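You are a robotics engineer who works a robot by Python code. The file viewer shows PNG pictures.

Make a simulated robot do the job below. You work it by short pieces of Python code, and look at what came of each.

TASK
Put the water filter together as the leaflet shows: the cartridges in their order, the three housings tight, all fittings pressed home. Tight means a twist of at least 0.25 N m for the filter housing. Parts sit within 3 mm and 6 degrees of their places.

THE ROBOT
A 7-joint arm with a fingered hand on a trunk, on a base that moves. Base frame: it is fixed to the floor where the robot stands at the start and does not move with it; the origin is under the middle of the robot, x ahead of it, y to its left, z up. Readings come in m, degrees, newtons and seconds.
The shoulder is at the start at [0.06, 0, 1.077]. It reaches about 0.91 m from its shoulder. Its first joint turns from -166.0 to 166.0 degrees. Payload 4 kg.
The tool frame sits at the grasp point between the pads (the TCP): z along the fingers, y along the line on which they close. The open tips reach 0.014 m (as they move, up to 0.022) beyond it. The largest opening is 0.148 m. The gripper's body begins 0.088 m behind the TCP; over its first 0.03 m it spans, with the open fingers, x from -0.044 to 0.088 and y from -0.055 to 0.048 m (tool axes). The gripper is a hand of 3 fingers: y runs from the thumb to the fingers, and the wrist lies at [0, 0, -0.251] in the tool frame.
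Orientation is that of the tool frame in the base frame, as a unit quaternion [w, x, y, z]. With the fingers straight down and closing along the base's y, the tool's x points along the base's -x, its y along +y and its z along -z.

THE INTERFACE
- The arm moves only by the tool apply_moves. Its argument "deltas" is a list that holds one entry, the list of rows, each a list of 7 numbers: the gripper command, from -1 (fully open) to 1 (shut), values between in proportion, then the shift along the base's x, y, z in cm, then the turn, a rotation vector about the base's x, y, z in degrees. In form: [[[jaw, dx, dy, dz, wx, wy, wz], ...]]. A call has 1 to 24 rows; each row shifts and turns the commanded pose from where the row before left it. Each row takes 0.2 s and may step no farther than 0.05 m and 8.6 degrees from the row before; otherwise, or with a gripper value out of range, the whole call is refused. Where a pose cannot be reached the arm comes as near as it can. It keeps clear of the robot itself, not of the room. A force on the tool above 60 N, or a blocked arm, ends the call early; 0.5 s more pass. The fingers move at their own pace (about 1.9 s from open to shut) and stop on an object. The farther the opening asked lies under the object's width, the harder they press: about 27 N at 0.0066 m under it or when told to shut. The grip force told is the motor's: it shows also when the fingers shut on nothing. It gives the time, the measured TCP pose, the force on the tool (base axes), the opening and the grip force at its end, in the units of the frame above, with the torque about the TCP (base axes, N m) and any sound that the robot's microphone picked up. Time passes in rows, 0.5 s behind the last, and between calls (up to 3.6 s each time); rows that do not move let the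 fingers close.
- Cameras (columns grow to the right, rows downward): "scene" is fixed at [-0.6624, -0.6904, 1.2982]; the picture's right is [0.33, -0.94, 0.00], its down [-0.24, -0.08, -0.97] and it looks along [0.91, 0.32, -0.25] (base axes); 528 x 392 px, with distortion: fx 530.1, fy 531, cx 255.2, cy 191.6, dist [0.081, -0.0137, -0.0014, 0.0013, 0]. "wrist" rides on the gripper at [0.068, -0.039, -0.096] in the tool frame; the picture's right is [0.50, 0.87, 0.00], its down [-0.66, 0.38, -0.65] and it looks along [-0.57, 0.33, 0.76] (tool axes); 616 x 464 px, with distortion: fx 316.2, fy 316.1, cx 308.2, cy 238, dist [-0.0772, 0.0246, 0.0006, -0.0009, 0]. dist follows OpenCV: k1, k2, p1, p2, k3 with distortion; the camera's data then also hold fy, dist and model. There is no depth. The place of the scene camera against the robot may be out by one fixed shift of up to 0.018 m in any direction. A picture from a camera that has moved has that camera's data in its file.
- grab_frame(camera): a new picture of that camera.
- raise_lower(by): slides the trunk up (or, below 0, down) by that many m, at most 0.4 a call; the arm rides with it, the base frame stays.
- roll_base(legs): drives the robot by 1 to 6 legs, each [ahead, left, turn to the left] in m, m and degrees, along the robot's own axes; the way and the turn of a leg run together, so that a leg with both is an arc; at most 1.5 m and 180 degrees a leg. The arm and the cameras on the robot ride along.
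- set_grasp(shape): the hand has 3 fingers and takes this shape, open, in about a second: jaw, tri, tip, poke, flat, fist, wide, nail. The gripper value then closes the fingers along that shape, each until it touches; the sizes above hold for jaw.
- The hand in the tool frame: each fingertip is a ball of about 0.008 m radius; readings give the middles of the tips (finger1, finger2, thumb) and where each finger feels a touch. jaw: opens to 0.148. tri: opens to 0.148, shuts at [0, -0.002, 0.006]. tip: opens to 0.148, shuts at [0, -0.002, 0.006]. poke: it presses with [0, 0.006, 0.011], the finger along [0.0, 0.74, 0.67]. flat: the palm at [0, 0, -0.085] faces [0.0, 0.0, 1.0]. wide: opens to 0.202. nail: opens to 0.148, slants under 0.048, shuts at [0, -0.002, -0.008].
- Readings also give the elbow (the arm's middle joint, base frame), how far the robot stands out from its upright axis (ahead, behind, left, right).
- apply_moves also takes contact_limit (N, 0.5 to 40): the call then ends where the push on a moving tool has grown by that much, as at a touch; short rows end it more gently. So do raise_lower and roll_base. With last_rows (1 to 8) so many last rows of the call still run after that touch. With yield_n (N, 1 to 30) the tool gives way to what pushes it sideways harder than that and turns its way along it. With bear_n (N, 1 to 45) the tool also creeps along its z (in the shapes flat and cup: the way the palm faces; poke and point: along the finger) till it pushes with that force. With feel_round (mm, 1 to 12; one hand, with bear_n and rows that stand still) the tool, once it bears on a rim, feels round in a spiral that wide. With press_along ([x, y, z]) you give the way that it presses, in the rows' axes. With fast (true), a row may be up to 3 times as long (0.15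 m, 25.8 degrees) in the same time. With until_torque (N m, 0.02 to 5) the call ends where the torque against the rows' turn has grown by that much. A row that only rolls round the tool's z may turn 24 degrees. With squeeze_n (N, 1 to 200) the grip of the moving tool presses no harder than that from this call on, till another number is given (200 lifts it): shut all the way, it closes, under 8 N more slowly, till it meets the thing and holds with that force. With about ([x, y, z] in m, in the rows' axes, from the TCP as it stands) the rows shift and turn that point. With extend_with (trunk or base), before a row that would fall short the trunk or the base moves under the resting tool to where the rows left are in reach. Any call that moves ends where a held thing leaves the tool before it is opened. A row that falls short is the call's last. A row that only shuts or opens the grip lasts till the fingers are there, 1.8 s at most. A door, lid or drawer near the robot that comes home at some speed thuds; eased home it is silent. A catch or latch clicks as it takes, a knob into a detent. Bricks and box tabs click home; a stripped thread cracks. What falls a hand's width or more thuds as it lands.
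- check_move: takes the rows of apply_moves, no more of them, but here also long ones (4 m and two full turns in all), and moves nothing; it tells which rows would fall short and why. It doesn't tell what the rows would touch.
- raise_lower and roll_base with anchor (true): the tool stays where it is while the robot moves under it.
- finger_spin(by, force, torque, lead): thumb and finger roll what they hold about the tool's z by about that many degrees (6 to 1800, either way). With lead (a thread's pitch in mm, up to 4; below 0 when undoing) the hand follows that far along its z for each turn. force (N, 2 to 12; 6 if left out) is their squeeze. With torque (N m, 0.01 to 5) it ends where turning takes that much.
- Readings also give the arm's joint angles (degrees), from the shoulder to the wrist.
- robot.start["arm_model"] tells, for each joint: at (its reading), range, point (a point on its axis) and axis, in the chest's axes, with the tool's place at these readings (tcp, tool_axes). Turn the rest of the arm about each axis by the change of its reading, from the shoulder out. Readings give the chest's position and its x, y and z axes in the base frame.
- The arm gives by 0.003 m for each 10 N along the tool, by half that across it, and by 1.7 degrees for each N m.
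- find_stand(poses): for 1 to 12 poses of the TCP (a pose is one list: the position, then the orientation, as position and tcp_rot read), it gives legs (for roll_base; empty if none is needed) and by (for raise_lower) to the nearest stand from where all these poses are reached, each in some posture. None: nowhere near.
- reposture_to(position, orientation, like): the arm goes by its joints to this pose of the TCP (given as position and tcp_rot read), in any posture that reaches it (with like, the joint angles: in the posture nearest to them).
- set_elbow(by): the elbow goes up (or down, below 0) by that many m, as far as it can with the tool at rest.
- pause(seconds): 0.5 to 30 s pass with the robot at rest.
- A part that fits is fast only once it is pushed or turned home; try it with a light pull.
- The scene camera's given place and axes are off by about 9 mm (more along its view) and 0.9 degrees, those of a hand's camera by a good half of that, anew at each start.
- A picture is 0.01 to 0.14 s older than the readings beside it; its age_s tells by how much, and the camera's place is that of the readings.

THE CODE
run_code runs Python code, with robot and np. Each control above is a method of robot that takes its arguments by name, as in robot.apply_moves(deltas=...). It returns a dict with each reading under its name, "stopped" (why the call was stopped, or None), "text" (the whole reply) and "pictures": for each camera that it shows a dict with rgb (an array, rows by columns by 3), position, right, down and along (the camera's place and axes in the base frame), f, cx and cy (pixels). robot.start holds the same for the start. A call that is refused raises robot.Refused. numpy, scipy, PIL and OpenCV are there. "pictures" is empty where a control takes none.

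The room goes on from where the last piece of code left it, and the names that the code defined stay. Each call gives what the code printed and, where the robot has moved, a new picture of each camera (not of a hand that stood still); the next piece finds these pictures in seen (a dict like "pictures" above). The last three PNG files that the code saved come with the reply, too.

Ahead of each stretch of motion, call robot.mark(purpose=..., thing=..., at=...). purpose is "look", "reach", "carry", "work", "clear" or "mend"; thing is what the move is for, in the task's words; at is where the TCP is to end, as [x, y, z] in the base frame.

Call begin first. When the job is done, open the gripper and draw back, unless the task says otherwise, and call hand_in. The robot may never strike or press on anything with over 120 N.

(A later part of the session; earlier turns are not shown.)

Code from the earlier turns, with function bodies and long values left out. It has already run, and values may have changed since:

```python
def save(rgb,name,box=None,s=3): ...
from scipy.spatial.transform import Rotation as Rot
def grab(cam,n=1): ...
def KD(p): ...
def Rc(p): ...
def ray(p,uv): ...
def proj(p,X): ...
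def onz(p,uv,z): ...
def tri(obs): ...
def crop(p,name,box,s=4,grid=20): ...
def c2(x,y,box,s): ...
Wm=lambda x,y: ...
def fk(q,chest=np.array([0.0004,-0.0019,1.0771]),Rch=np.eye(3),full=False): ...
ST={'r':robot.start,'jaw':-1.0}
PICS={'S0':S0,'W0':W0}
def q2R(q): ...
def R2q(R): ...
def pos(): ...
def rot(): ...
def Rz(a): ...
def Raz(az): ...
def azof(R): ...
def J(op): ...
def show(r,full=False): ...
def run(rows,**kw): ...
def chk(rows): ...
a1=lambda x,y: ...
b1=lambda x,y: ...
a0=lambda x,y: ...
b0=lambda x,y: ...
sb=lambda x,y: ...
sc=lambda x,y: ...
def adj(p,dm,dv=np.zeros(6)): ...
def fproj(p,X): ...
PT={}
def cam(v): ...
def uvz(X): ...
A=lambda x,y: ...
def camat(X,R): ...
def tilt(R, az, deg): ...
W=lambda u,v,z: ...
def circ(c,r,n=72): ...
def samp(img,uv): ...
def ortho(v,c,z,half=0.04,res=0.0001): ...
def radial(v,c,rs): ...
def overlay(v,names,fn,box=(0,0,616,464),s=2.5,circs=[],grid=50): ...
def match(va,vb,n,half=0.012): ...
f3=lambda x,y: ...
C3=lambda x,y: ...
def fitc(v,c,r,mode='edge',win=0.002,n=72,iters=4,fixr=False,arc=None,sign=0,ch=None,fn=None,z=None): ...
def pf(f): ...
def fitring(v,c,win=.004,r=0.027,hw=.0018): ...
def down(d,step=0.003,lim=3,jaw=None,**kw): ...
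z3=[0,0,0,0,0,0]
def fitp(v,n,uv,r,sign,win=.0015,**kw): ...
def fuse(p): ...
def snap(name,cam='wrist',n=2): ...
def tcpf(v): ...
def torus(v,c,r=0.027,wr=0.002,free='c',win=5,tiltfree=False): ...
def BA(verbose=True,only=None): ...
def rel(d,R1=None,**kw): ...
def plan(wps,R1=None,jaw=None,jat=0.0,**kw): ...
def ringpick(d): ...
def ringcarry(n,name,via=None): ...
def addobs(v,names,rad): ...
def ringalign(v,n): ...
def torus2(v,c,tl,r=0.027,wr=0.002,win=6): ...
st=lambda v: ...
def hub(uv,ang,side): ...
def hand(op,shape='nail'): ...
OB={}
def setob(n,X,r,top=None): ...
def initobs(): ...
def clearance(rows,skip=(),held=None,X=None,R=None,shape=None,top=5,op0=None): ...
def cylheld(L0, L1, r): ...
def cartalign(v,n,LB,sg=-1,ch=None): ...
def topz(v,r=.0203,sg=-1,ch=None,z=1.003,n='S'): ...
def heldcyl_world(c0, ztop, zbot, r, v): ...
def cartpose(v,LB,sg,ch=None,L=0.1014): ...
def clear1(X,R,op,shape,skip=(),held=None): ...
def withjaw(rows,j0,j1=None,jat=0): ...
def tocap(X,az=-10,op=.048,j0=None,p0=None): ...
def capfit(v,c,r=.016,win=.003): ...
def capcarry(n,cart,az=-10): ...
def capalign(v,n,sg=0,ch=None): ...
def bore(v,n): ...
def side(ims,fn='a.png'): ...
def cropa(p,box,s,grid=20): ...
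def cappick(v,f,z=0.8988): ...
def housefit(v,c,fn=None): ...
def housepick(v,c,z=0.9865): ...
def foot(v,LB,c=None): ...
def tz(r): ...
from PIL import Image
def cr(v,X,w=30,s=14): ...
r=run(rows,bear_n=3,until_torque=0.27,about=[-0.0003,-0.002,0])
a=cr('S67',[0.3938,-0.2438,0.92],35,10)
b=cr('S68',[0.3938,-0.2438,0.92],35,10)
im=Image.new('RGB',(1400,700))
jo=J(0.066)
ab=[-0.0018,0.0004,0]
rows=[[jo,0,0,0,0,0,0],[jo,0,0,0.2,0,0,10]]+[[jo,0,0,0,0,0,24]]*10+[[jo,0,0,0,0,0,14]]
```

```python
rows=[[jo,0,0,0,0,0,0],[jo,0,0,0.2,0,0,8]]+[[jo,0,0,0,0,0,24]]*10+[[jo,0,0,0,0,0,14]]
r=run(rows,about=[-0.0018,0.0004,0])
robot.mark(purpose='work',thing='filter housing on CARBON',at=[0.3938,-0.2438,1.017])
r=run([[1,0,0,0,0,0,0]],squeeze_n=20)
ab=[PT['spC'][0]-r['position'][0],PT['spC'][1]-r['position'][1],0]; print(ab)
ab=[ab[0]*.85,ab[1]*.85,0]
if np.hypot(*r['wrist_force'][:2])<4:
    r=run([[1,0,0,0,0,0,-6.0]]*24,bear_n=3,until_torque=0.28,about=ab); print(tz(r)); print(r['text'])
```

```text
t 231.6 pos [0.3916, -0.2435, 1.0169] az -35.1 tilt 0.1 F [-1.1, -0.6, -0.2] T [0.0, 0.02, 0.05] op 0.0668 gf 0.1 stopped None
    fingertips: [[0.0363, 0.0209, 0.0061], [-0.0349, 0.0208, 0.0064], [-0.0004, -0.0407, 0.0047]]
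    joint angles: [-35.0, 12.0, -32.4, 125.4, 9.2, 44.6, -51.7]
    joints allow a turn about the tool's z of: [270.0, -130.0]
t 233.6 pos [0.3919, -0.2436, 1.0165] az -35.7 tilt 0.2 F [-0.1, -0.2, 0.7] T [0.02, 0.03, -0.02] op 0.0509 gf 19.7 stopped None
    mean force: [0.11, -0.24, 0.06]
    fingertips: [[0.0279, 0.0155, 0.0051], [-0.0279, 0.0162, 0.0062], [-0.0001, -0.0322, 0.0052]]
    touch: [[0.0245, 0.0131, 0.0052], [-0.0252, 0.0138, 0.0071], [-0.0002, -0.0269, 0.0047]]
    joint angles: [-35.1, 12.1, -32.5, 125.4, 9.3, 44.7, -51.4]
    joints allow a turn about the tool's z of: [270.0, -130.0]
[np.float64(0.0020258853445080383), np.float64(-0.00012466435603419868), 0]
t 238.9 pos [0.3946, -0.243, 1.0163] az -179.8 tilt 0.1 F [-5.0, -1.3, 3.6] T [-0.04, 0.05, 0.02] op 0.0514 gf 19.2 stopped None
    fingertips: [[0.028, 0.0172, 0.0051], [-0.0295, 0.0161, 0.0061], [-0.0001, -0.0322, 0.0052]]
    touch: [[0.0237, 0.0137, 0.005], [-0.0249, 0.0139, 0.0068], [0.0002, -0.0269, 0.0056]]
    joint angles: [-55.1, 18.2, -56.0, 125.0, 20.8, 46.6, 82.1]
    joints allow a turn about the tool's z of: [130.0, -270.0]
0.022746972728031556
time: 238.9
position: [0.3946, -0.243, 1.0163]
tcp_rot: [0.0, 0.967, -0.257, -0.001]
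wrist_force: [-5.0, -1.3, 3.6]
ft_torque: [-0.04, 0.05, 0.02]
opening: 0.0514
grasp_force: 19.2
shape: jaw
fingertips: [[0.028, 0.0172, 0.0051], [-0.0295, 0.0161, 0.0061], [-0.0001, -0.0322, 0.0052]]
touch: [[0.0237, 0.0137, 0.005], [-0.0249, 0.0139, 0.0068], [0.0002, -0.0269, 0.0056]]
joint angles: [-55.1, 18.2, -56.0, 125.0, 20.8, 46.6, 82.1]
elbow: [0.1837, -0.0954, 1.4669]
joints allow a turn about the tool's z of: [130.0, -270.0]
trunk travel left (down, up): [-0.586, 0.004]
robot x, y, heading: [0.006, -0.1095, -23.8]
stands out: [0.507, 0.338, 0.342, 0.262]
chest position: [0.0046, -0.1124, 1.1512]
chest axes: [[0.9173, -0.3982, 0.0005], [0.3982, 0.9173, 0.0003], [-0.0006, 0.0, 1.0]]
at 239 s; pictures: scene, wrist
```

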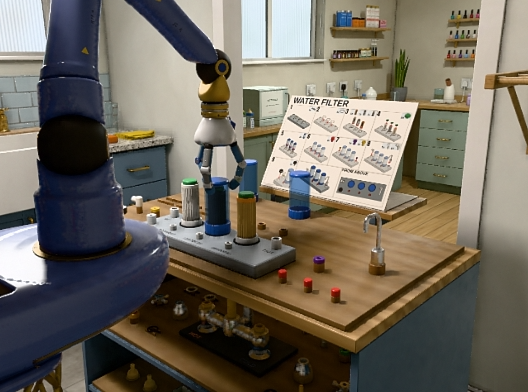

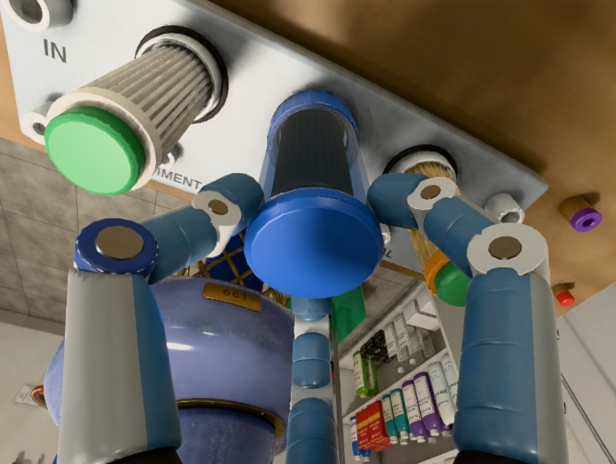

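```python
snap('S69','scene',6); snap('W69')
ims=[cr(v,[0.3938,-0.2438,0.92],25,10) for v in ('S66','S67','S68','S69')]
im=Image.new('RGB',(1000,1000))
for i,a in enumerate(ims): im.paste(a,(500*(i%2),500*(i//2)))
im.save('a.png')
uv=fproj(cam('S69'),np.array([0.3938,-0.2438,0.92])); print(uv)
x=int(uv[0]); y=int(uv[1])
for v in ('S66','S67','S68','S69'):
    I=PICS[v].get('f32',PICS[v]['rgb']).astype(float)
    print(v,np.round(I[y-6:y+16,x-3:x+4,2].mean(1)).astype(int))
for v in ('S66','S67','S68','S69'):
    I=PICS[v].get('f32',PICS[v]['rgb']).astype(float)
    print(v,np.round(I[y-6:y+16,x-3:x+4,0].mean(1)).astype(int))
cr('W69',[0.3938,-0.2438,0.905],70,7).save('b.png')
```

```text
[217.2429 223.7565]
S66 [ 20  20  23  30  75 168  99  98  98  97  95  92  89  82  60  26  18  20  14 109 177 173]
S67 [ 20  20  20  20  21  26  61 118  84  84  84  81  78  74  69  61  46  21   9  79 138 138]
S68 [ 20  20  20  20  20  22  29  71 103  84  84  81  77  73  68  63  55  40  18  84 141 141]
S69 [ 22  22  22  22  21  22  24  42 104  97  83  84  81  78  73  71  67  52  26  91 154 150]
S66 [ 10  10   8   2  18  87  10   9  10  10  10   9   8  11  12   6  16  22  13 105 170 165]
S67 [ 10  10  10  10   8   2  14  49   6   6   7   5   5   4   3   6  10   6   4  75 133 131]
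S68 [ 10   9   9  10  10   7   2  18  29   5   7   6   5   4   2   3   8  13   6  78 135 134]
S69 [ 10  10  10  10  10  10   5   6  46  24   7   8   7   5   3   3   6   7   2  79 146 142]
at 239 s; pictures: a.png, b.png
```

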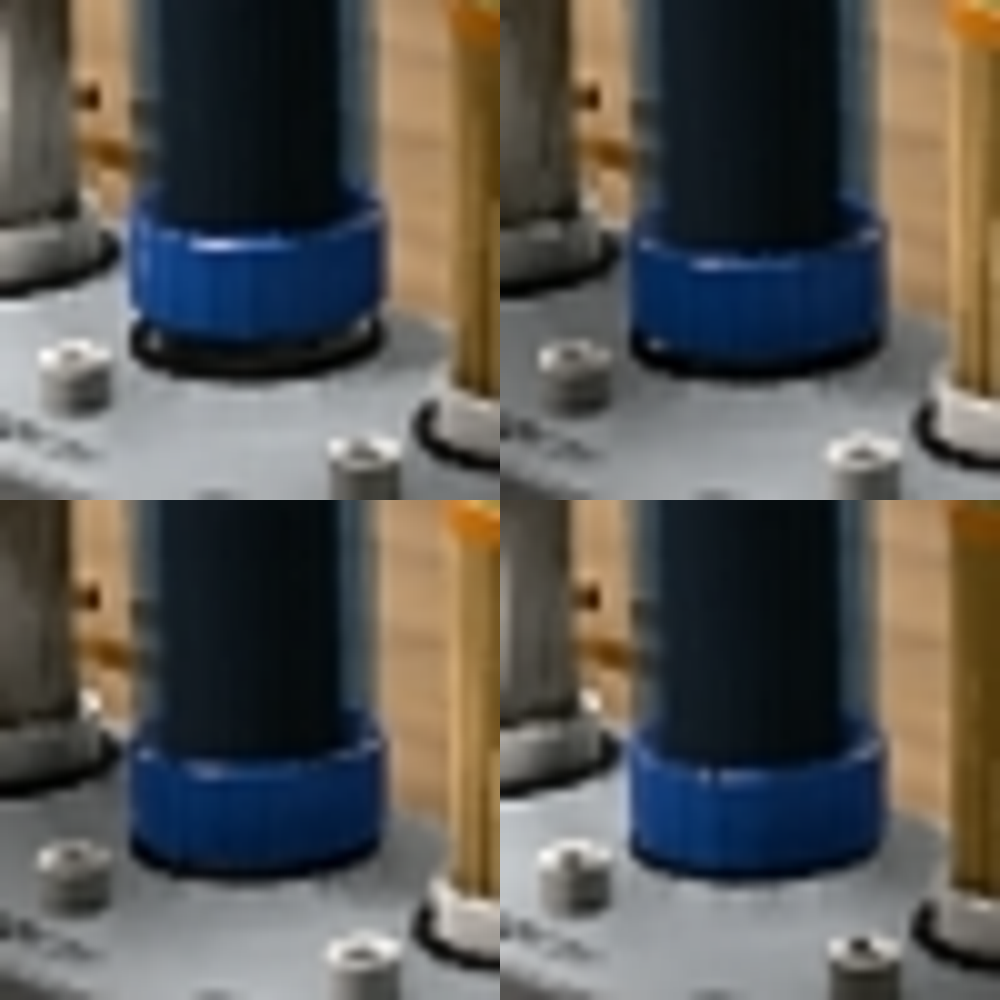

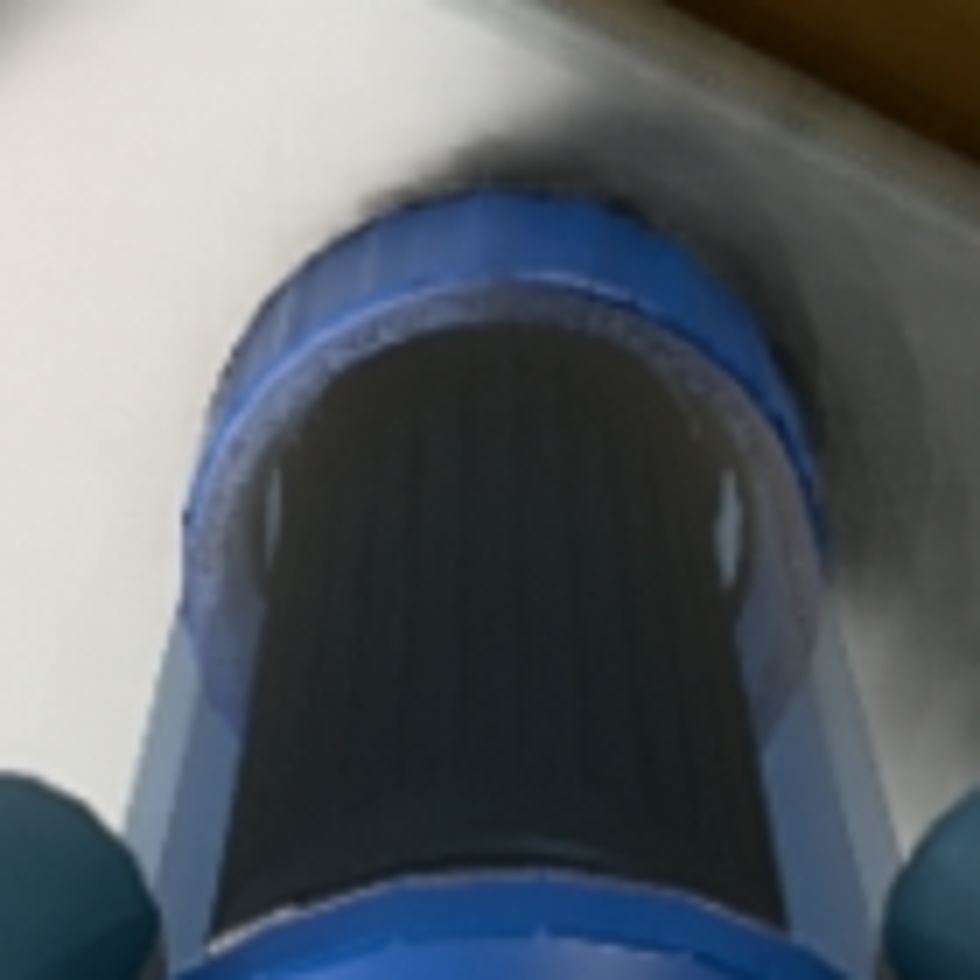

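```python
rows=[[1,-0.06,-0.02,0,0,0,-6.0]]+[[1,0,0,0,0,0,-6.5]]*17
r=run(rows,bear_n=3,until_torque=0.28,about=[-0.0006,-0.0010,0]); print(tz(r)); print(r['text'])
def prof(v,X=None):
    uv=fproj(cam(v),np.array([*PT[ST.get('ax','spC')][:2],0.92])); x=int(uv[0]); y=int(uv[1])
    I=PICS[v].get('f32',PICS[v]['rgb']).astype(float)
    print(v,np.round(I[y-6:y+16,x-3:x+4,2].mean(1)).astype(int))
snap('S70','scene',6); prof('S69'); prof('S70')
```

```text
t 240.6 pos [0.3951, -0.2423, 1.0159] az 152.6 tilt 0.1 F [-3.1, -0.5, 0.2] T [-0.05, 0.04, 0.23] op 0.0514 gf 19.7 stopped stopped in row 6: the torque grew by the amount asked; the commanded pose is now the measured one
    fingertips: [[0.0303, 0.0147, 0.0053], [-0.0258, 0.0176, 0.0051], [-0.0001, -0.0322, 0.0052]]
    touch: [[0.0263, 0.0119, 0.005], [-0.023, 0.0155, 0.0048], [0.0, -0.0269, 0.0049]]
    joint angles: [-59.9, 20.6, -62.1, 125.0, 24.7, 47.9, 106.2]
    joints allow a turn about the tool's z of: [100.0, -300.0]
    stopped in row 6: the torque grew by the amount asked; the commanded pose is now the measured one
0.23382940217596013
time: 240.6
position: [0.3951, -0.2423, 1.0159]
tcp_rot: [0.0, 0.877, -0.48, -0.001]
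wrist_force: [-3.1, -0.5, 0.2]
ft_torque: [-0.05, 0.04, 0.23]
opening: 0.0514
grasp_force: 19.7
shape: jaw
fingertips: [[0.0303, 0.0147, 0.0053], [-0.0258, 0.0176, 0.0051], [-0.0001, -0.0322, 0.0052]]
touch: [[0.0263, 0.0119, 0.005], [-0.023, 0.0155, 0.0048], [0.0, -0.0269, 0.0049]]
joint angles: [-59.9, 20.6, -62.1, 125.0, 24.7, 47.9, 106.2]
elbow: [0.1892, -0.0812, 1.4605]
joints allow a turn about the tool's z of: [100.0, -300.0]
trunk travel left (down, up): [-0.585, 0.005]
robot x, y, heading: [0.006, -0.1095, -23.8]
stands out: [0.517, 0.338, 0.343, 0.262]
chest position: [0.0051, -0.1123, 1.1512]
chest axes: [[0.9173, -0.3983, 0.0003], [0.3983, 0.9173, 0.0], [-0.0002, 0.0001, 1.0]]
stopped in row 6: the torque grew by the amount asked; the commanded pose is now the measured one
S69 [ 22  22  22  22  21  22  24  42 104  97  83  84  81  78  73  71  67  52  26  91 154 150]
S70 [ 21  20  20  20  20  20  22  36  86  86  78  78  76  73  69  66  64  49  26  98 135 133]
at 241 s; pictures: scene, wrist
```

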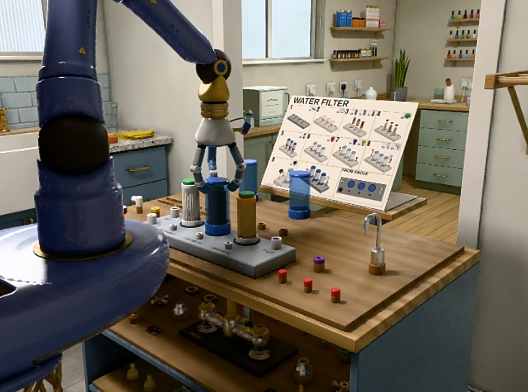

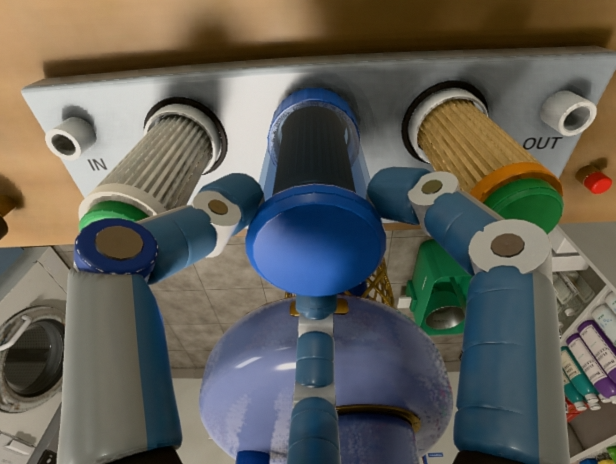

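```python
r=run([[1,0,0,0,0,0,-1.5]]*10,until_torque=0.17,about=[-0.0012,-0.0012,0]); print(tz(r))
```

```text
t 241.6 pos [0.3949, -0.2424, 1.016] az 151.7 tilt 0.3 F [-0.6, -2.6, 1.4] T [-0.05, 0.04, 0.44] op 0.0511 gf 20.1 stopped stopped in row 3: the torque grew by the amount asked; the commanded pose is now the measured one
    fingertips: [[0.0303, 0.0147, 0.0053], [-0.0275, 0.0178, 0.0055], [-0.0001, -0.0322, 0.0052]]
    touch: [[0.0255, 0.0118, 0.0058], [-0.0228, 0.0152, 0.0058], [-0.0003, -0.0276, 0.0049]]
    joint angles: [-60.3, 20.7, -62.4, 125.1, 24.6, 47.9, 107.1]
    joints allow a turn about the tool's z of: [100.0, -300.0]
    stopped in row 3: the torque grew by the amount asked; the commanded pose is now the measured one
0.43826210050934156
at 242 s; pictures: scene, wrist
```

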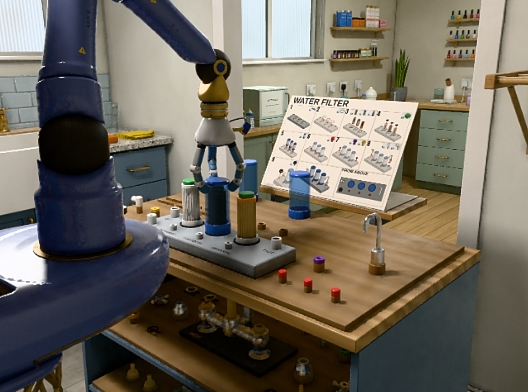

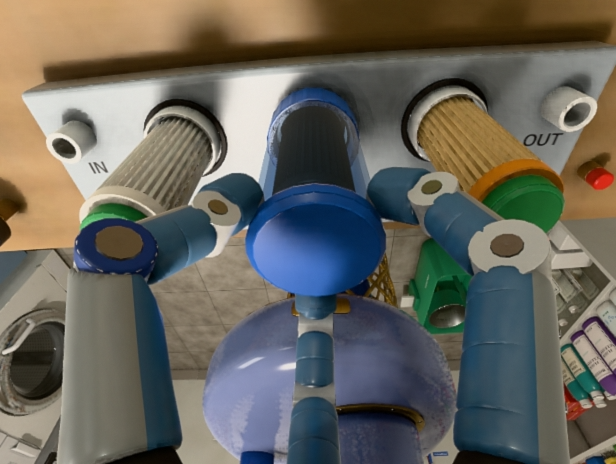

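```python
setob('black',PT['spC'],0.029,1.024)
jo=J(0.072); X0=pos()
H3=np.array([0.659,-0.370,1.022])
rows=plan([[X0[0],X0[1],1.056],[0.50,-0.295,1.056],[0.64,-0.362,1.045],H3],R1=[0,0,140],jaw=jo,w=8.4,v=0.035,rad=0.02,rotspan=(0.03,1))
rows=[[jo]+z3]+rows
print(len(rows),chk(rows)); clearance(rows,skip=()); print(np.round(rows,2))
```

```text
20 every row is in reach
clearance mm: black -4 (f1tip, row 1), h3 19 (thtip, row 20), orange 24 (f1tip, row 2), white 27 (thtip, row 2), colC 87 (f2tip, row 1)
[[ 0.03  0.    0.    0.    0.    0.    0.  ]
 [ 0.03  0.    0.    0.68  0.    0.    0.  ]
 [ 0.03  0.01 -0.    1.46  0.    0.    4.9 ]
 [ 0.03  0.78 -0.39  1.63  0.    0.    8.39]
 [ 0.03  1.71 -0.85  0.23  0.    0.    8.39]
 [ 0.03  1.74 -0.87  0.    0.    0.    8.39]
 [ 0.03  1.74 -0.87  0.    0.    0.    8.39]
 [ 0.03  1.74 -0.87  0.    0.    0.    8.39]
 [ 0.03  1.74 -0.87 -0.01  0.    0.    8.39]
 [ 0.03  1.74 -0.86 -0.06  0.    0.    8.39]
 [ 0.03  1.75 -0.84 -0.12  0.    0.    8.39]
 [ 0.03  1.75 -0.84 -0.14  0.    0.    8.39]
 [ 0.03  1.75 -0.84 -0.14  0.    0.    8.39]
 [ 0.03  1.75 -0.84 -0.14  0.    0.    8.39]
 [ 0.03  1.75 -0.84 -0.14  0.    0.    8.39]
 [ 0.03  1.75 -0.84 -0.14  0.    0.    8.39]
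 [ 0.03  1.74 -0.83 -0.2   0.    0.    8.39]
 [ 0.03  1.6  -0.73 -0.8   0.    0.    8.39]
 [ 0.03  0.96 -0.41 -1.01  0.    0.    6.29]
 [ 0.03  0.42 -0.18 -0.51  0.    0.    2.94]]
at 242 s; pictures: scene, wrist
```

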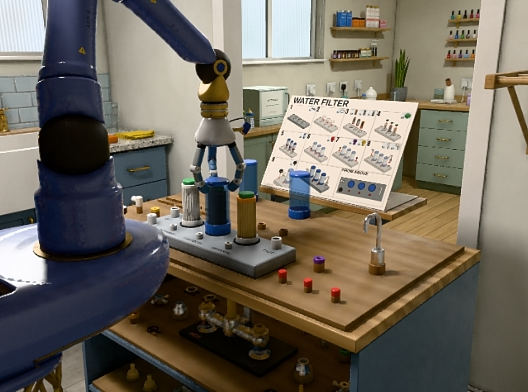

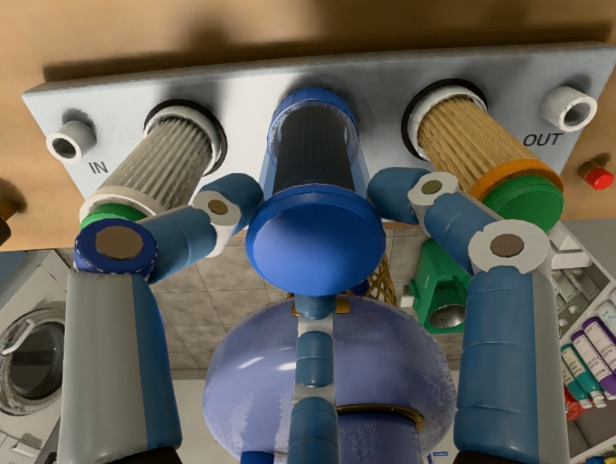

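```python
robot.mark(purpose='clear',thing='filter housing on CARBON',at=[0.40,-0.246,1.054])
r=run(rows[:1])
robot.mark(purpose='reach',thing='second filter housing',at=H3.tolist())
r=run(rows[1:])
snap('W70')
t=tcpf('W70'); print(t)
f,g=foot('W70',t[2]-0.8712,c=np.array([0.659,-0.370,0]))
```

```text
t 243.0 pos [0.3948, -0.2421, 1.0158] az 150.9 tilt 0.3 F [-0.1, -0.4, -0.2] T [0.0, 0.01, 0.03] op 0.0716 gf 0.1 stopped None
    mean force: [-0.21, -0.32, 0.58]
    fingertips: [[0.038, 0.0221, 0.0055], [-0.0386, 0.0222, 0.0061], [0.0, -0.043, 0.0062]]
    joint angles: [-60.3, 20.8, -62.5, 125.1, 24.8, 47.9, 107.7]
    joints allow a turn about the tool's z of: [100.0, -300.0]
t 247.4 pos [0.6584, -0.3707, 1.0219] az -69.1 tilt 0.4 F [0.5, -0.2, -0.5] T [0.02, 0.02, 0.0] op 0.0712 gf 0.0 stopped None
    fingertips: [[0.038, 0.0221, 0.0055], [-0.0386, 0.0222, 0.0061], [0.0002, -0.0428, 0.006]]
    joint angles: [-7.5, 63.2, -19.6, 34.5, 17.8, 83.8, -17.9]
    joints allow a turn about the tool's z of: [200.0, -160.0]
[ 0.6581 -0.3711  1.021 ]
foot c [ 0.6586 -0.3701  0.8712] r 29.50 n 25 rms 0.24 uv [311.5 111.5] [ 0.0005  0.0009 -0.1498]
lid c [ 0.6589 -0.3701  0.9872] r 28.15 n 22 rms 0.14 uv [313.7 193.6] [ 0.0008  0.001  -0.0338]
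at 247 s; pictures: scene, wrist
```

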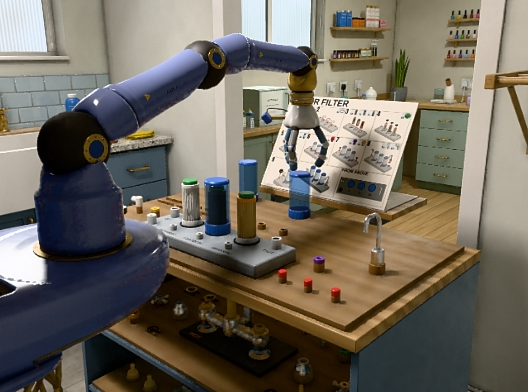

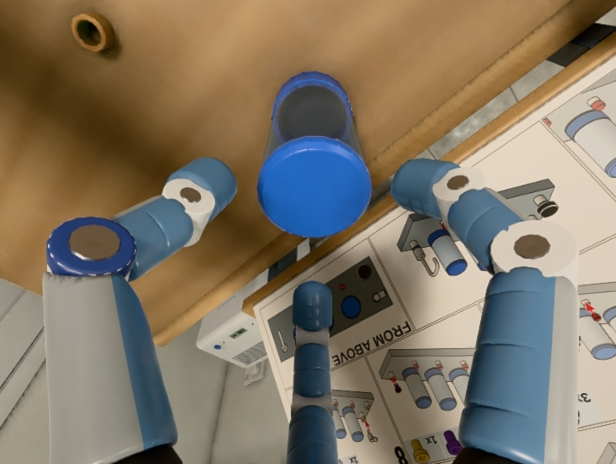

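```python
robot.mark(purpose='reach',thing='second filter housing',at=[0.6587,-0.3701,0.9865])
r=housepick('W70',[0.6587,-0.3701])
snap('W71'); t=tcpf('W71'); LB=t[2]-0.8712; print(t,LB)
f,g=foot('W71',LB)
```

```text
t 249.7 pos [0.6586, -0.3701, 0.9877] az -69.1 tilt 0.4 F [-0.5, 0.4, 0.2] T [0.0, 0.01, 0.01] op 0.0494 gf 20.0 stopped None
    mean force: [-0.26, -0.32, -0.09]
    fingertips: [[0.0284, 0.0177, 0.0062], [-0.0281, 0.0176, 0.0059], [-0.0005, -0.0319, 0.0062]]
    touch: [[0.025, 0.0149, 0.0048], [-0.0239, 0.0141, 0.0051], [-0.0001, -0.0263, 0.0064]]
    joint angles: [-8.2, 64.0, -19.1, 39.1, 17.8, 78.5, -18.4]
    joints allow a turn about the tool's z of: [200.0, -160.0]
[ 0.6585 -0.3698  0.9875] 0.11629708736699418
foot c [ 0.6601 -0.3713  0.8712] r 29.50 n 26 rms 0.17 uv [311.5 131.4] [ 0.0016 -0.0015 -0.1163]
lid c [ 0.661  -0.3715  0.9872] r 28.57 n 20 rms 0.15 uv [315.8 243.8] [ 0.0025 -0.0017 -0.0003]
at 250 s; pictures: scene, wrist
```

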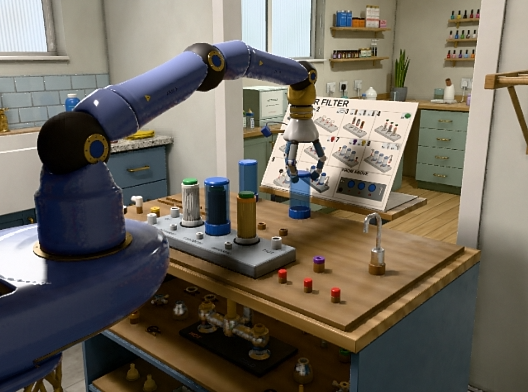

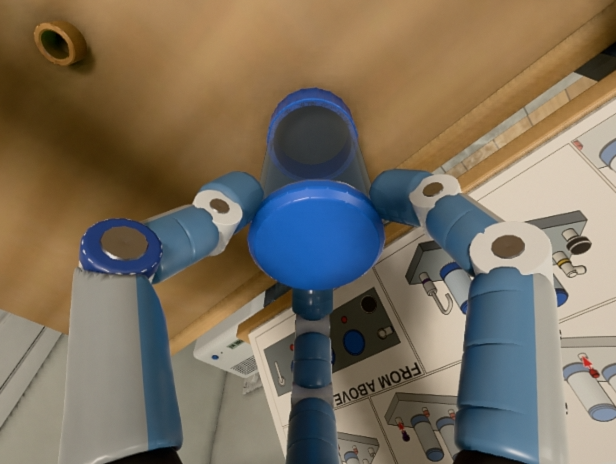

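```python
ST['ax']='spM'; OB.pop('h3',None)
X0=pos(); S=PT['spM']
for turn in (130,140,150,160):
    rows=plan([[X0[0]-.002,X0[1],1.015],[0.56,-0.362,1.105],[0.45,-0.345,1.143],[S[0],S[1],1.140]],R1=[0,0,turn],jaw=1,w=8.4,v=0.035,rad=0.04,rotspan=(0.03,1))
    full=rows+[[1,0,0,-11,0,0,0]]
    print(turn,len(rows),robot.check_move(deltas=[full[:24]])['text'][:300])
```

```text
130 18 every row is in reach
fingertips at the last pose, as now bent (base frame): [[0.324, -0.326, 1.023], [0.373, -0.297, 1.023], [0.374, -0.352, 1.022]]
140 19 every row is in reach
fingertips at the last pose, as now bent (base frame): [[0.325, -0.332, 1.023], [0.368, -0.295, 1.023], [0.379, -0.349, 1.023]]
150 21 every row is in reach
fingertips at the last pose, as now bent (base frame): [[0.326, -0.337, 1.023], [0.362, -0.293, 1.023], [0.382, -0.345, 1.023]]
160 22 every row is in reach
fingertips at the last pose, as now bent (base frame): [[0.329, -0.343, 1.023], [0.357, -0.293, 1.023], [0.385, -0.341, 1.023]]
at 250 s; pictures: scene, wrist
```

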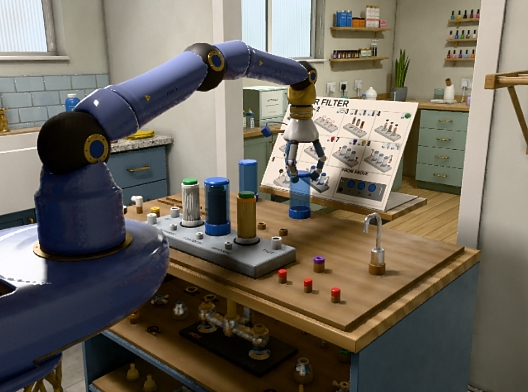

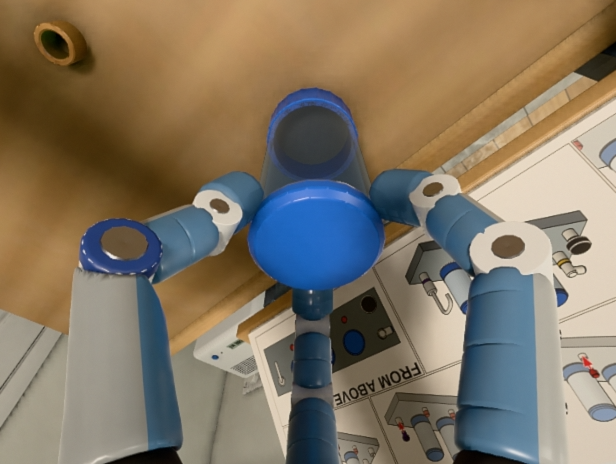

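```python
off=Rz(148)@np.array([0.0016,-0.0015,0]); G=np.array([S[0],S[1],1.140])-off
Rg=Raz(79)
rows=plan([[X0[0]-.002,X0[1],1.015],[0.56,-0.362,1.105],[0.45,-0.345,1.143],G],R1=Rg,jaw=1,w=8.4,v=0.035,rad=0.04,rotspan=(0.03,1))
print(len(rows),np.sum(rows,0),chk(rows))
held=heldcyl_world([0.6601,-0.3713],0.991,0.8712,0.0295,'W71')
clearance(rows,held=held)
robot.mark(purpose='carry',thing='second filter housing',at=[S[0],S[1],1.03])
r=run(rows)
snap('W72'); f,g=foot('W72',LB); print(tcpf('W72'), S)
```

```text
20 [ 20.     -30.0492   4.1901  15.23    -0.4842  -0.0515 148.0826] every row is in reach
clearance mm: table 2 (held, row 1), orange 14 (held, row 20), black 29 (held, row 19), leaflet 62 (held, row 1), OUT 108 (held, row 20)
t 254.3 pos [0.359, -0.3291, 1.1387] az 78.8 tilt 0.3 F [0.1, 0.4, -1.6] T [-0.01, 0.0, -0.01] op 0.0498 gf 19.6 stopped None
    fingertips: [[0.0286, 0.0169, 0.0044], [-0.0281, 0.0176, 0.0059], [0.0003, -0.0312, 0.0054]]
    touch: [[0.0244, 0.0152, 0.0051], [-0.0233, 0.0136, 0.0053], [0.0, -0.0267, 0.0049]]
    joint angles: [6.5, 1.2, -3.4, 112.7, 0.4, 66.1, -172.4]
    joints allow a turn about the tool's z of: [340.0, 0.0]
foot c [ 0.3589 -0.3259  1.0231] r 29.50 n 22 rms 0.22 uv [311.6 131.5] [ 0.0008  0.0028 -0.1163]
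lid c [ 0.3571 -0.3234  1.1391] r 28.73 n 20 rms 0.10 uv [316.7 247.5] [-0.001   0.0053 -0.0003]
[ 0.3581 -0.3287  1.1394] [ 0.3575 -0.3261  0.9272]
at 254 s; pictures: scene, wrist
```

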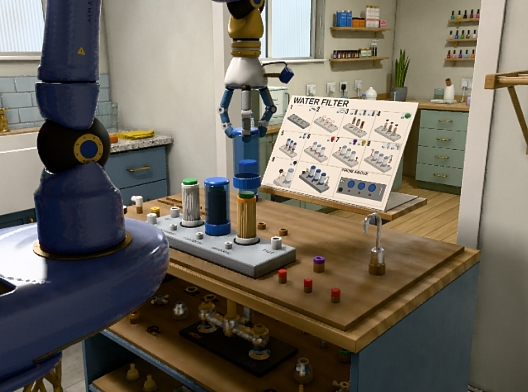

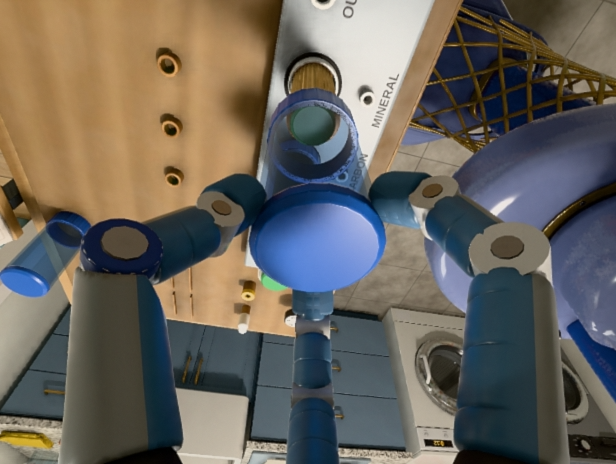

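```python
d=np.array([S[0]-f['c'][0],S[1]-f['c'][1]])*100
rows=[[1,d[0]*.8,d[1]*.8,-0.6,0,0,-1],[1,0,0,-1.4,0,0,-1],[1,0,0,-2.2,0,0,-1],[1,0,0,-2.4,0,0,0],[1,0,0,-2.0,0,0,0],[1,0,0,-1.2,0,0,0]]
print(chk(rows))
r=run(rows)
snap('W73'); f,g=foot('W73',LB); print(tcpf('W73'), S)
```

```text
every row is in reach
t 256.0 pos [0.3584, -0.3288, 1.0421] az 75.9 tilt 0.2 F [0.4, 0.2, -1.1] T [0.0, -0.05, -0.01] op 0.0498 gf 19.7 stopped None
    fingertips: [[0.0286, 0.0169, 0.0044], [-0.0281, 0.0176, 0.0059], [0.0003, -0.0312, 0.0054]]
    touch: [[0.0244, 0.0149, 0.0056], [-0.0238, 0.0142, 0.0053], [0.0005, -0.0258, 0.0054]]
    joint angles: [6.8, 8.8, -3.3, 122.6, 0.9, 48.5, -169.9]
    joints allow a turn about the tool's z of: [360.0, 0.0]
foot c [ 0.3588 -0.3274  0.926 ] r 29.50 n 25 rms 0.19 uv [311.8 131.1] [ 0.0006  0.0015 -0.1163]
lid c [ 0.3574 -0.3247  1.042 ] r 28.68 n 22 rms 0.13 uv [316.6 246.7] [-0.0007  0.0042 -0.0003]
[ 0.3581 -0.3289  1.0423] [ 0.3575 -0.3261  0.9272]
at 256 s; pictures: scene, wrist
```

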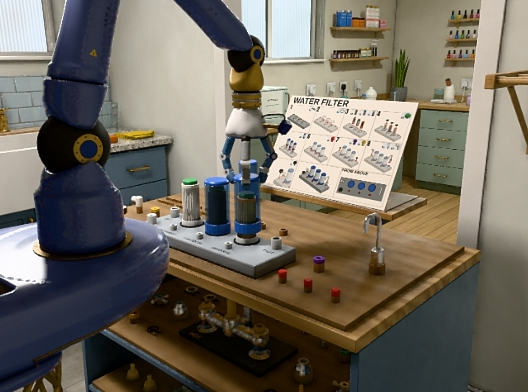

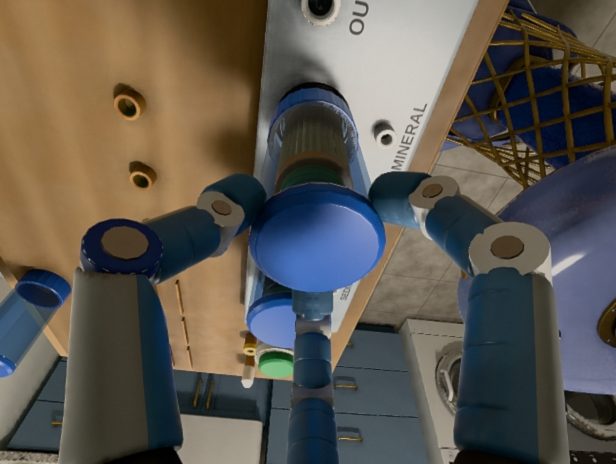

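```python
for v in ('W72','W73'):
    a=fitc(v,PT['vM'],.0044,win=.002,sign=1); print(v,'vM',pf(a),None if a is None else np.round((a['c']-PT['vM'])*1000,1))
    a=fitc(v,PT['OUT'],.0075,win=.002,sign=1); print(v,'OUT',None if a is None else (pf(a),np.round((a['c']-PT['OUT'])*1000,1)))
p=cam('W73')
import PIL.ImageDraw as ID
def ov(v,X,circs,w=60,s=8,fn='a.png'):
    p=cam(v); uv=fproj(p,np.array(X,float)); x,y=int(uv[0]),int(uv[1]); im=cr(v,X,w,s); d=ID.Draw(im)
    for c,r_,col in circs:
        q=fproj(p,circ(np.array(c,float),r_,72))
        for u in q: 
            a,b=(u[0]-(x-w)+.5)*s,(u[1]-(y-w)+.5)*s; d.ellipse((a-1.5,b-1.5,a+1.5,b+1.5),fill=col)
    if fn: im.save(fn)
    return im
ov('W73',[S[0],S[1],0.92],[([S[0],S[1],0.926],.0295,'red'),([S[0],S[1],0.904],.030,'yellow'),(PT['vM'],.0044,'lime')],w=85,s=6)
```

```text
W72 vM c [ 0.3065 -0.3026  0.9126] r 4.30 n 72 rms 0.14 uv [367.5  99.7] [0.3 0.8 0. ]
W72 OUT ('c [ 0.335  -0.3964  0.9227] r 5.74 n 10 rms 0.19 uv [324.4  -4.7]', array([-1.3,  2.4,  0. ]))
W73 vM c [ 0.3069 -0.3029  0.9126] r 4.31 n 72 rms 0.12 uv [386.1 139.2] [0.7 0.5 0. ]
W73 OUT ('c [ 0.3361 -0.3983  0.9227] r 7.35 n 27 rms 0.17 uv [321.1   4.2]', array([-0.2,  0.5,  0. ]))
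at 256 s; pictures: a.png
```

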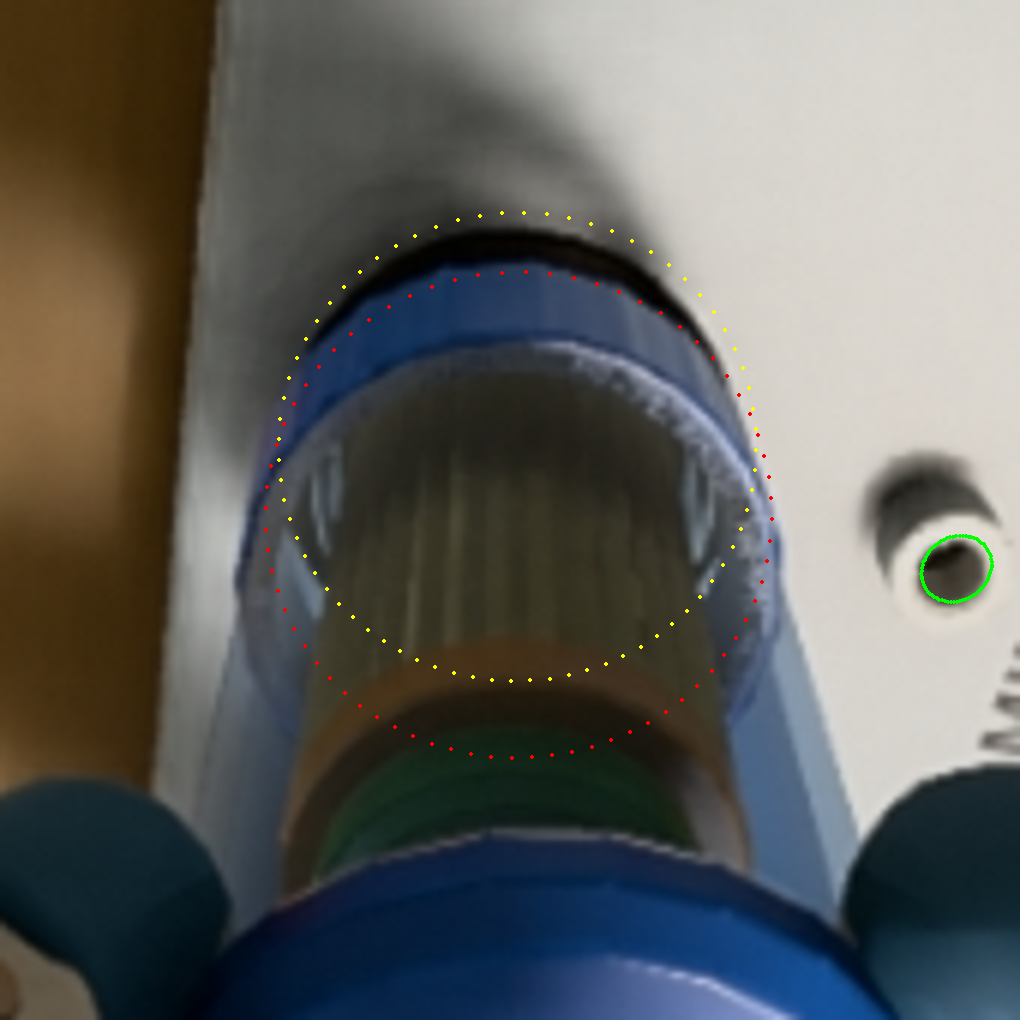

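```python
a=np.radians(114); w=np.array([np.sin(a),-np.cos(a),0])*1.1
rows=[[1,0.03,-0.03,-0.4,*w.tolist()]]+[[1,0,0,-0.3,0,0,0]]*5
r=run(rows,contact_limit=5)
snap('W74'); f,g=foot('W74',LB); print(tcpf('W74'), S)
```

```text
t 257.7 pos [0.3583, -0.3275, 1.0285] az 75.9 tilt 1.0 F [-0.4, 0.6, -0.8] T [-0.03, 0.04, 0.0] op 0.0498 gf 20.3 stopped stopped in row 6: the force on the tool changed by as much as was asked; the commanded pose now lies on the row's line, as far along as the tool got
    fingertips: [[0.0284, 0.0177, 0.0052], [-0.0283, 0.0162, 0.0064], [-0.0008, -0.03, 0.0052]]
    touch: [[0.024, 0.0154, 0.0044], [-0.0251, 0.014, 0.0052], [-0.0007, -0.0256, 0.0051]]
    joint angles: [7.2, 10.7, -3.1, 123.0, 1.7, 47.1, -170.7]
    joints allow a turn about the tool's z of: [360.0, 0.0]
    stopped in row 6: the force on the tool changed by as much as was asked; the commanded pose now lies on the row's line, as far along as the tool got
foot c [ 0.3575 -0.3249  0.9123] r 29.50 n 26 rms 0.19 uv [312.4 130.5] [-0.0009  0.0031 -0.1163]
lid c [ 0.3577 -0.3225  1.0283] r 28.72 n 20 rms 0.09 uv [316.8 248.6] [-0.0007  0.0054 -0.0003]
[ 0.3584 -0.328   1.0286] [ 0.3575 -0.3261  0.9272]
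at 258 s; pictures: scene, wrist
```

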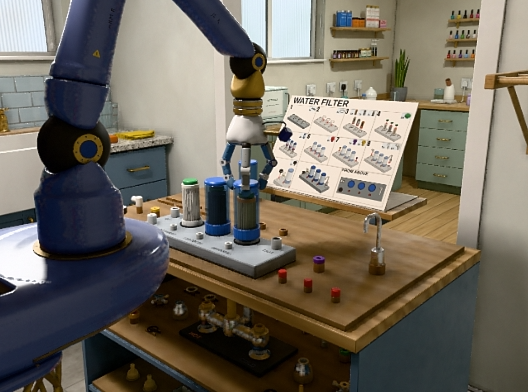

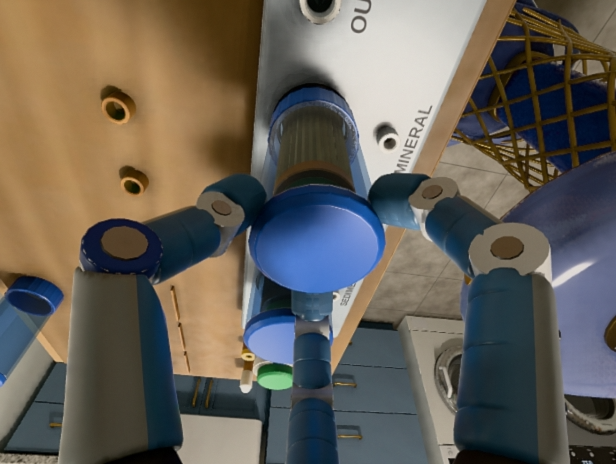

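```python
robot.mark(purpose='work',thing='filter housing on MINERAL',at=[S[0],S[1],1.025])
angs=[6,8,10,12,14]+[16]*18+[12]; print(sum(angs))
rows=[[1,0,0,0,0,0,-a] for a in angs]
print(chk(rows)); clearance(rows,skip=('orange',),held=np.zeros((0,4)) if False else None,op0=0.05) if False else None
try:
    r=run(rows,bear_n=4,until_torque=0.2,about=[-0.0008,0.0018,0]); print(tz(r))
except robot.Refused as e: print(e)
```

```text
350
every row is in reach
t 263.1 pos [0.3579, -0.3269, 1.0253] az 85.8 tilt 0.9 F [0.4, 0.4, 1.5] T [-0.06, -0.01, 0.02] op 0.0498 gf 19.9 stopped None
    fingertips: [[0.0284, 0.0177, 0.0052], [-0.0295, 0.0168, 0.004], [-0.0008, -0.03, 0.0052]]
    touch: [[0.0243, 0.0153, 0.0047], [-0.0252, 0.0148, 0.0041], [-0.0011, -0.0262, 0.0051]]
    joint angles: [-33.1, 15.8, -48.3, 123.2, 16.6, 48.1, 165.3]
    joints allow a turn about the tool's z of: [50.0, -350.0]
0.020470228216466362
at 263 s; pictures: scene, wrist
```

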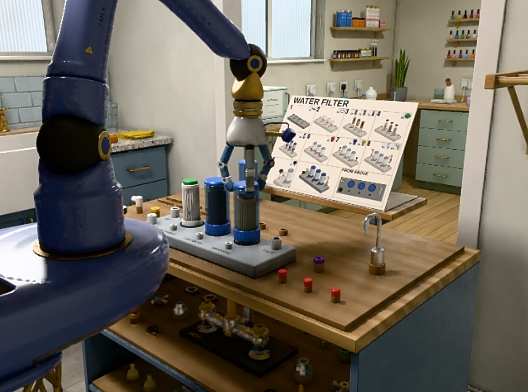

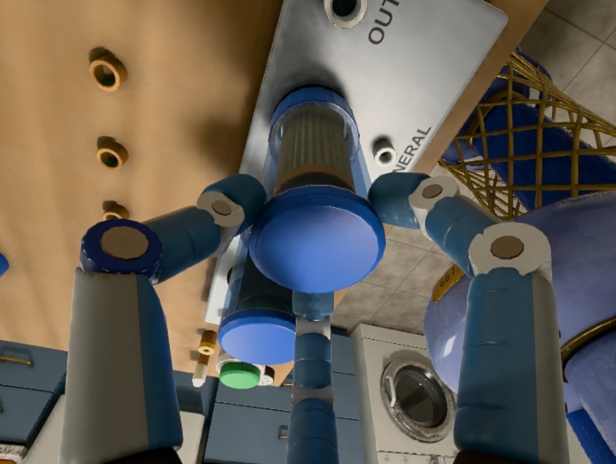

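```python
r=run([[1,0,0,0,0,0,-a] for a in (12,14,10)],bear_n=3,until_torque=0.2,about=[-0.0006,0.0014,0])
def regrip(n,total,dz=0.001,op=0.066,ecc=0.0012,label=''):
    Sx=PT[n]; X=pos(); R=rot(); jo=J(op)
    Rv=Raz(azof(R)); fix=np.degrees(Rot.from_matrix(Rv@R.T).as_rotvec())
    want=np.array([Sx[0],Sx[1],X[2]+dz])-Rv@np.array([0,ecc,0]); d=(want-X)*100
    k=int(np.ceil((total-6-12)/23.5)); a=(total-6-12)/k
    rows=[[jo]+z3,[jo,*d.tolist(),fix[0],fix[1],6.0]]+[[jo,0,0,0,0,0,a]]*k+[[jo,0,0,0,0,0,12.0]]
    return rows,(Rv@np.array([0,ecc,0])*[1,1,0]).tolist()
rows,ab=regrip('spM',378)
print(np.round(rows[:3],2),ab,chk(rows)); clearance(rows,skip=('orange',),op0=0.066)
```

```text
t 264.2 pos [0.3575, -0.3285, 1.025] az 49.9 tilt 1.0 F [-0.2, 0.5, 0.5] T [-0.06, 0.05, 0.05] op 0.0498 gf 20.4 stopped None
    fingertips: [[0.0284, 0.0177, 0.0052], [-0.0295, 0.0168, 0.004], [-0.0008, -0.03, 0.0052]]
    touch: [[0.0233, 0.0154, 0.0054], [-0.0249, 0.0155, 0.0048], [-0.0012, -0.0249, 0.0049]]
    joint angles: [-55.3, 38.5, -83.4, 123.7, 45.9, 61.4, 173.5]
    joints allow a turn about the tool's z of: [20.0, -360.0]
[[ 0.11  0.    0.    0.    0.    0.    0.  ]
 [ 0.11  0.05  0.13  0.1  -0.96  0.18  6.  ]
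 [ 0.11  0.    0.    0.    0.    0.   22.5 ]] [-0.0004088527992227701, 0.0011282018385766375, 0.0] every row is in reach
clearance mm: black 6 (f2tip, row 3), OUT 91 (f2tip, row 11), colM 96 (thtip, row 1), vM 98 (f1tip, row 1), colC 99 (f2tip, row 3)
at 264 s; pictures: scene, wrist
```

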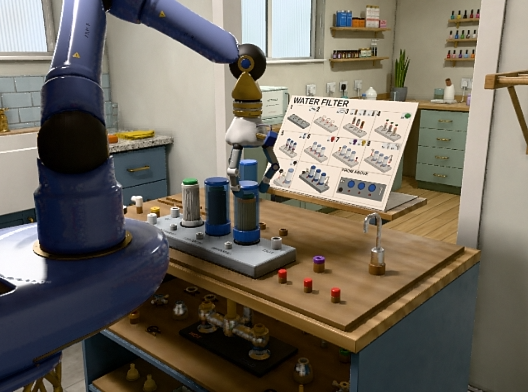

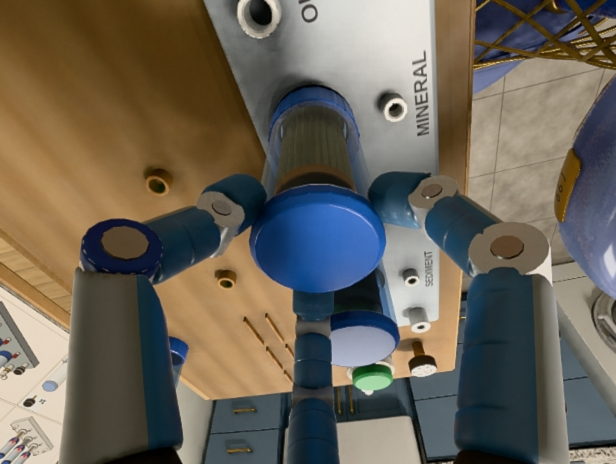

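```python
robot.mark(purpose='reach',thing='filter housing on MINERAL',at=[S[0],S[1],1.026])
rows,ab=regrip('spM',378,op=0.065)
r=run(rows,about=ab)
robot.mark(purpose='work',thing='filter housing on MINERAL',at=[S[0],S[1],1.022])
r=run([[1]+z3],squeeze_n=20)
ab2=(rot()@np.array([0,0.0014,0])*[1,1,0]); print('axis-tcp',S[:2]-pos()[:2],ab2)
```

```text
t 269.3 pos [0.3581, -0.3275, 1.0247] az 67.9 tilt 0.3 F [-0.4, 0.7, 0.7] T [0.0, 0.0, 0.0] op 0.0653 gf 0.0 stopped None
    fingertips: [[0.0353, 0.0205, 0.0061], [-0.0349, 0.0203, 0.006], [0.0006, -0.0397, 0.0057]]
    joint angles: [-2.9, 10.8, -13.4, 123.7, 3.4, 46.1, -164.0]
    joints allow a turn about the tool's z of: [360.0, -10.0]
t 270.4 pos [0.3577, -0.3265, 1.0243] az 67.9 tilt 0.5 F [-0.3, 0.7, 0.0] T [-0.01, 0.0, 0.02] op 0.0505 gf 20.0 stopped None
    mean force: [-0.34, 0.16, 0.09]
    fingertips: [[0.0277, 0.0169, 0.006], [-0.0282, 0.0169, 0.0062], [0.0003, -0.0312, 0.0054]]
    touch: [[0.0244, 0.0142, 0.0073], [-0.024, 0.013, 0.0063], [-0.0005, -0.0271, 0.0053]]
    joint angles: [-2.6, 10.7, -13.3, 124.1, 3.9, 45.7, -164.6]
    joints allow a turn about the tool's z of: [360.0, -10.0]
axis-tcp [-0.0002  0.0004] [-0.0009  0.0011  0.    ]
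at 270 s; pictures: scene, wrist
```

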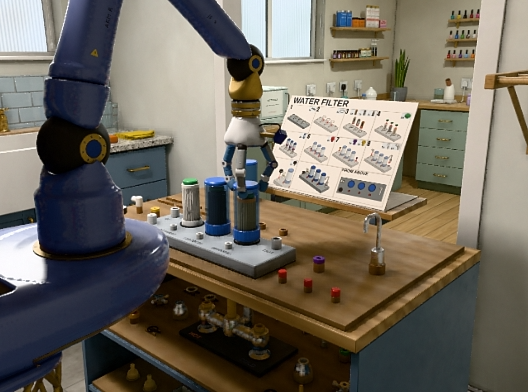

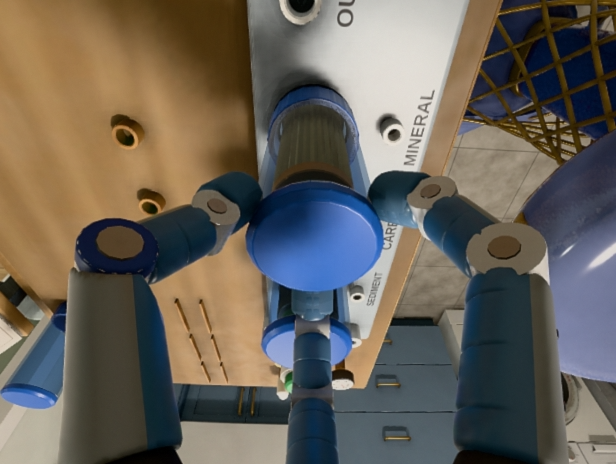

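```python
angs=[10,14]+[16.6]*20+[13,9]; print(sum(angs))
r=run([[1,0,0,0,0,0,-a] for a in angs],bear_n=3,until_torque=0.2,about=[-0.0005,0.0009,0]); print(tz(r))
rows,ab=regrip('spM',378,op=0.065,dz=0.002,ecc=0.0008)
print(chk(rows)); clearance(rows,skip=('orange',),op0=0.065)
```

```text
378.0
t 275.6 pos [0.3582, -0.3274, 1.0211] az 49.9 tilt 0.1 F [-0.8, 1.7, 0.4] T [-0.02, 0.02, 0.07] op 0.0503 gf 20.3 stopped None
    fingertips: [[0.0276, 0.0156, 0.006], [-0.0287, 0.0149, 0.0049], [0.0003, -0.0312, 0.0054]]
    touch: [[0.0247, 0.012, 0.0061], [-0.0247, 0.0136, 0.0047], [0.0002, -0.0275, 0.005]]
    joint angles: [-56.6, 39.4, -83.9, 124.4, 46.4, 60.4, 173.8]
    joints allow a turn about the tool's z of: [10.0, -360.0]
0.07005555801262008
every row is in reach
clearance mm: black 4 (f2tip, row 3), OUT 88 (f2tip, row 11), colM 92 (f1tip, row 1), vM 94 (f1tip, row 1), colC 95 (f2tip, row 1)
at 276 s; pictures: scene, wrist
```

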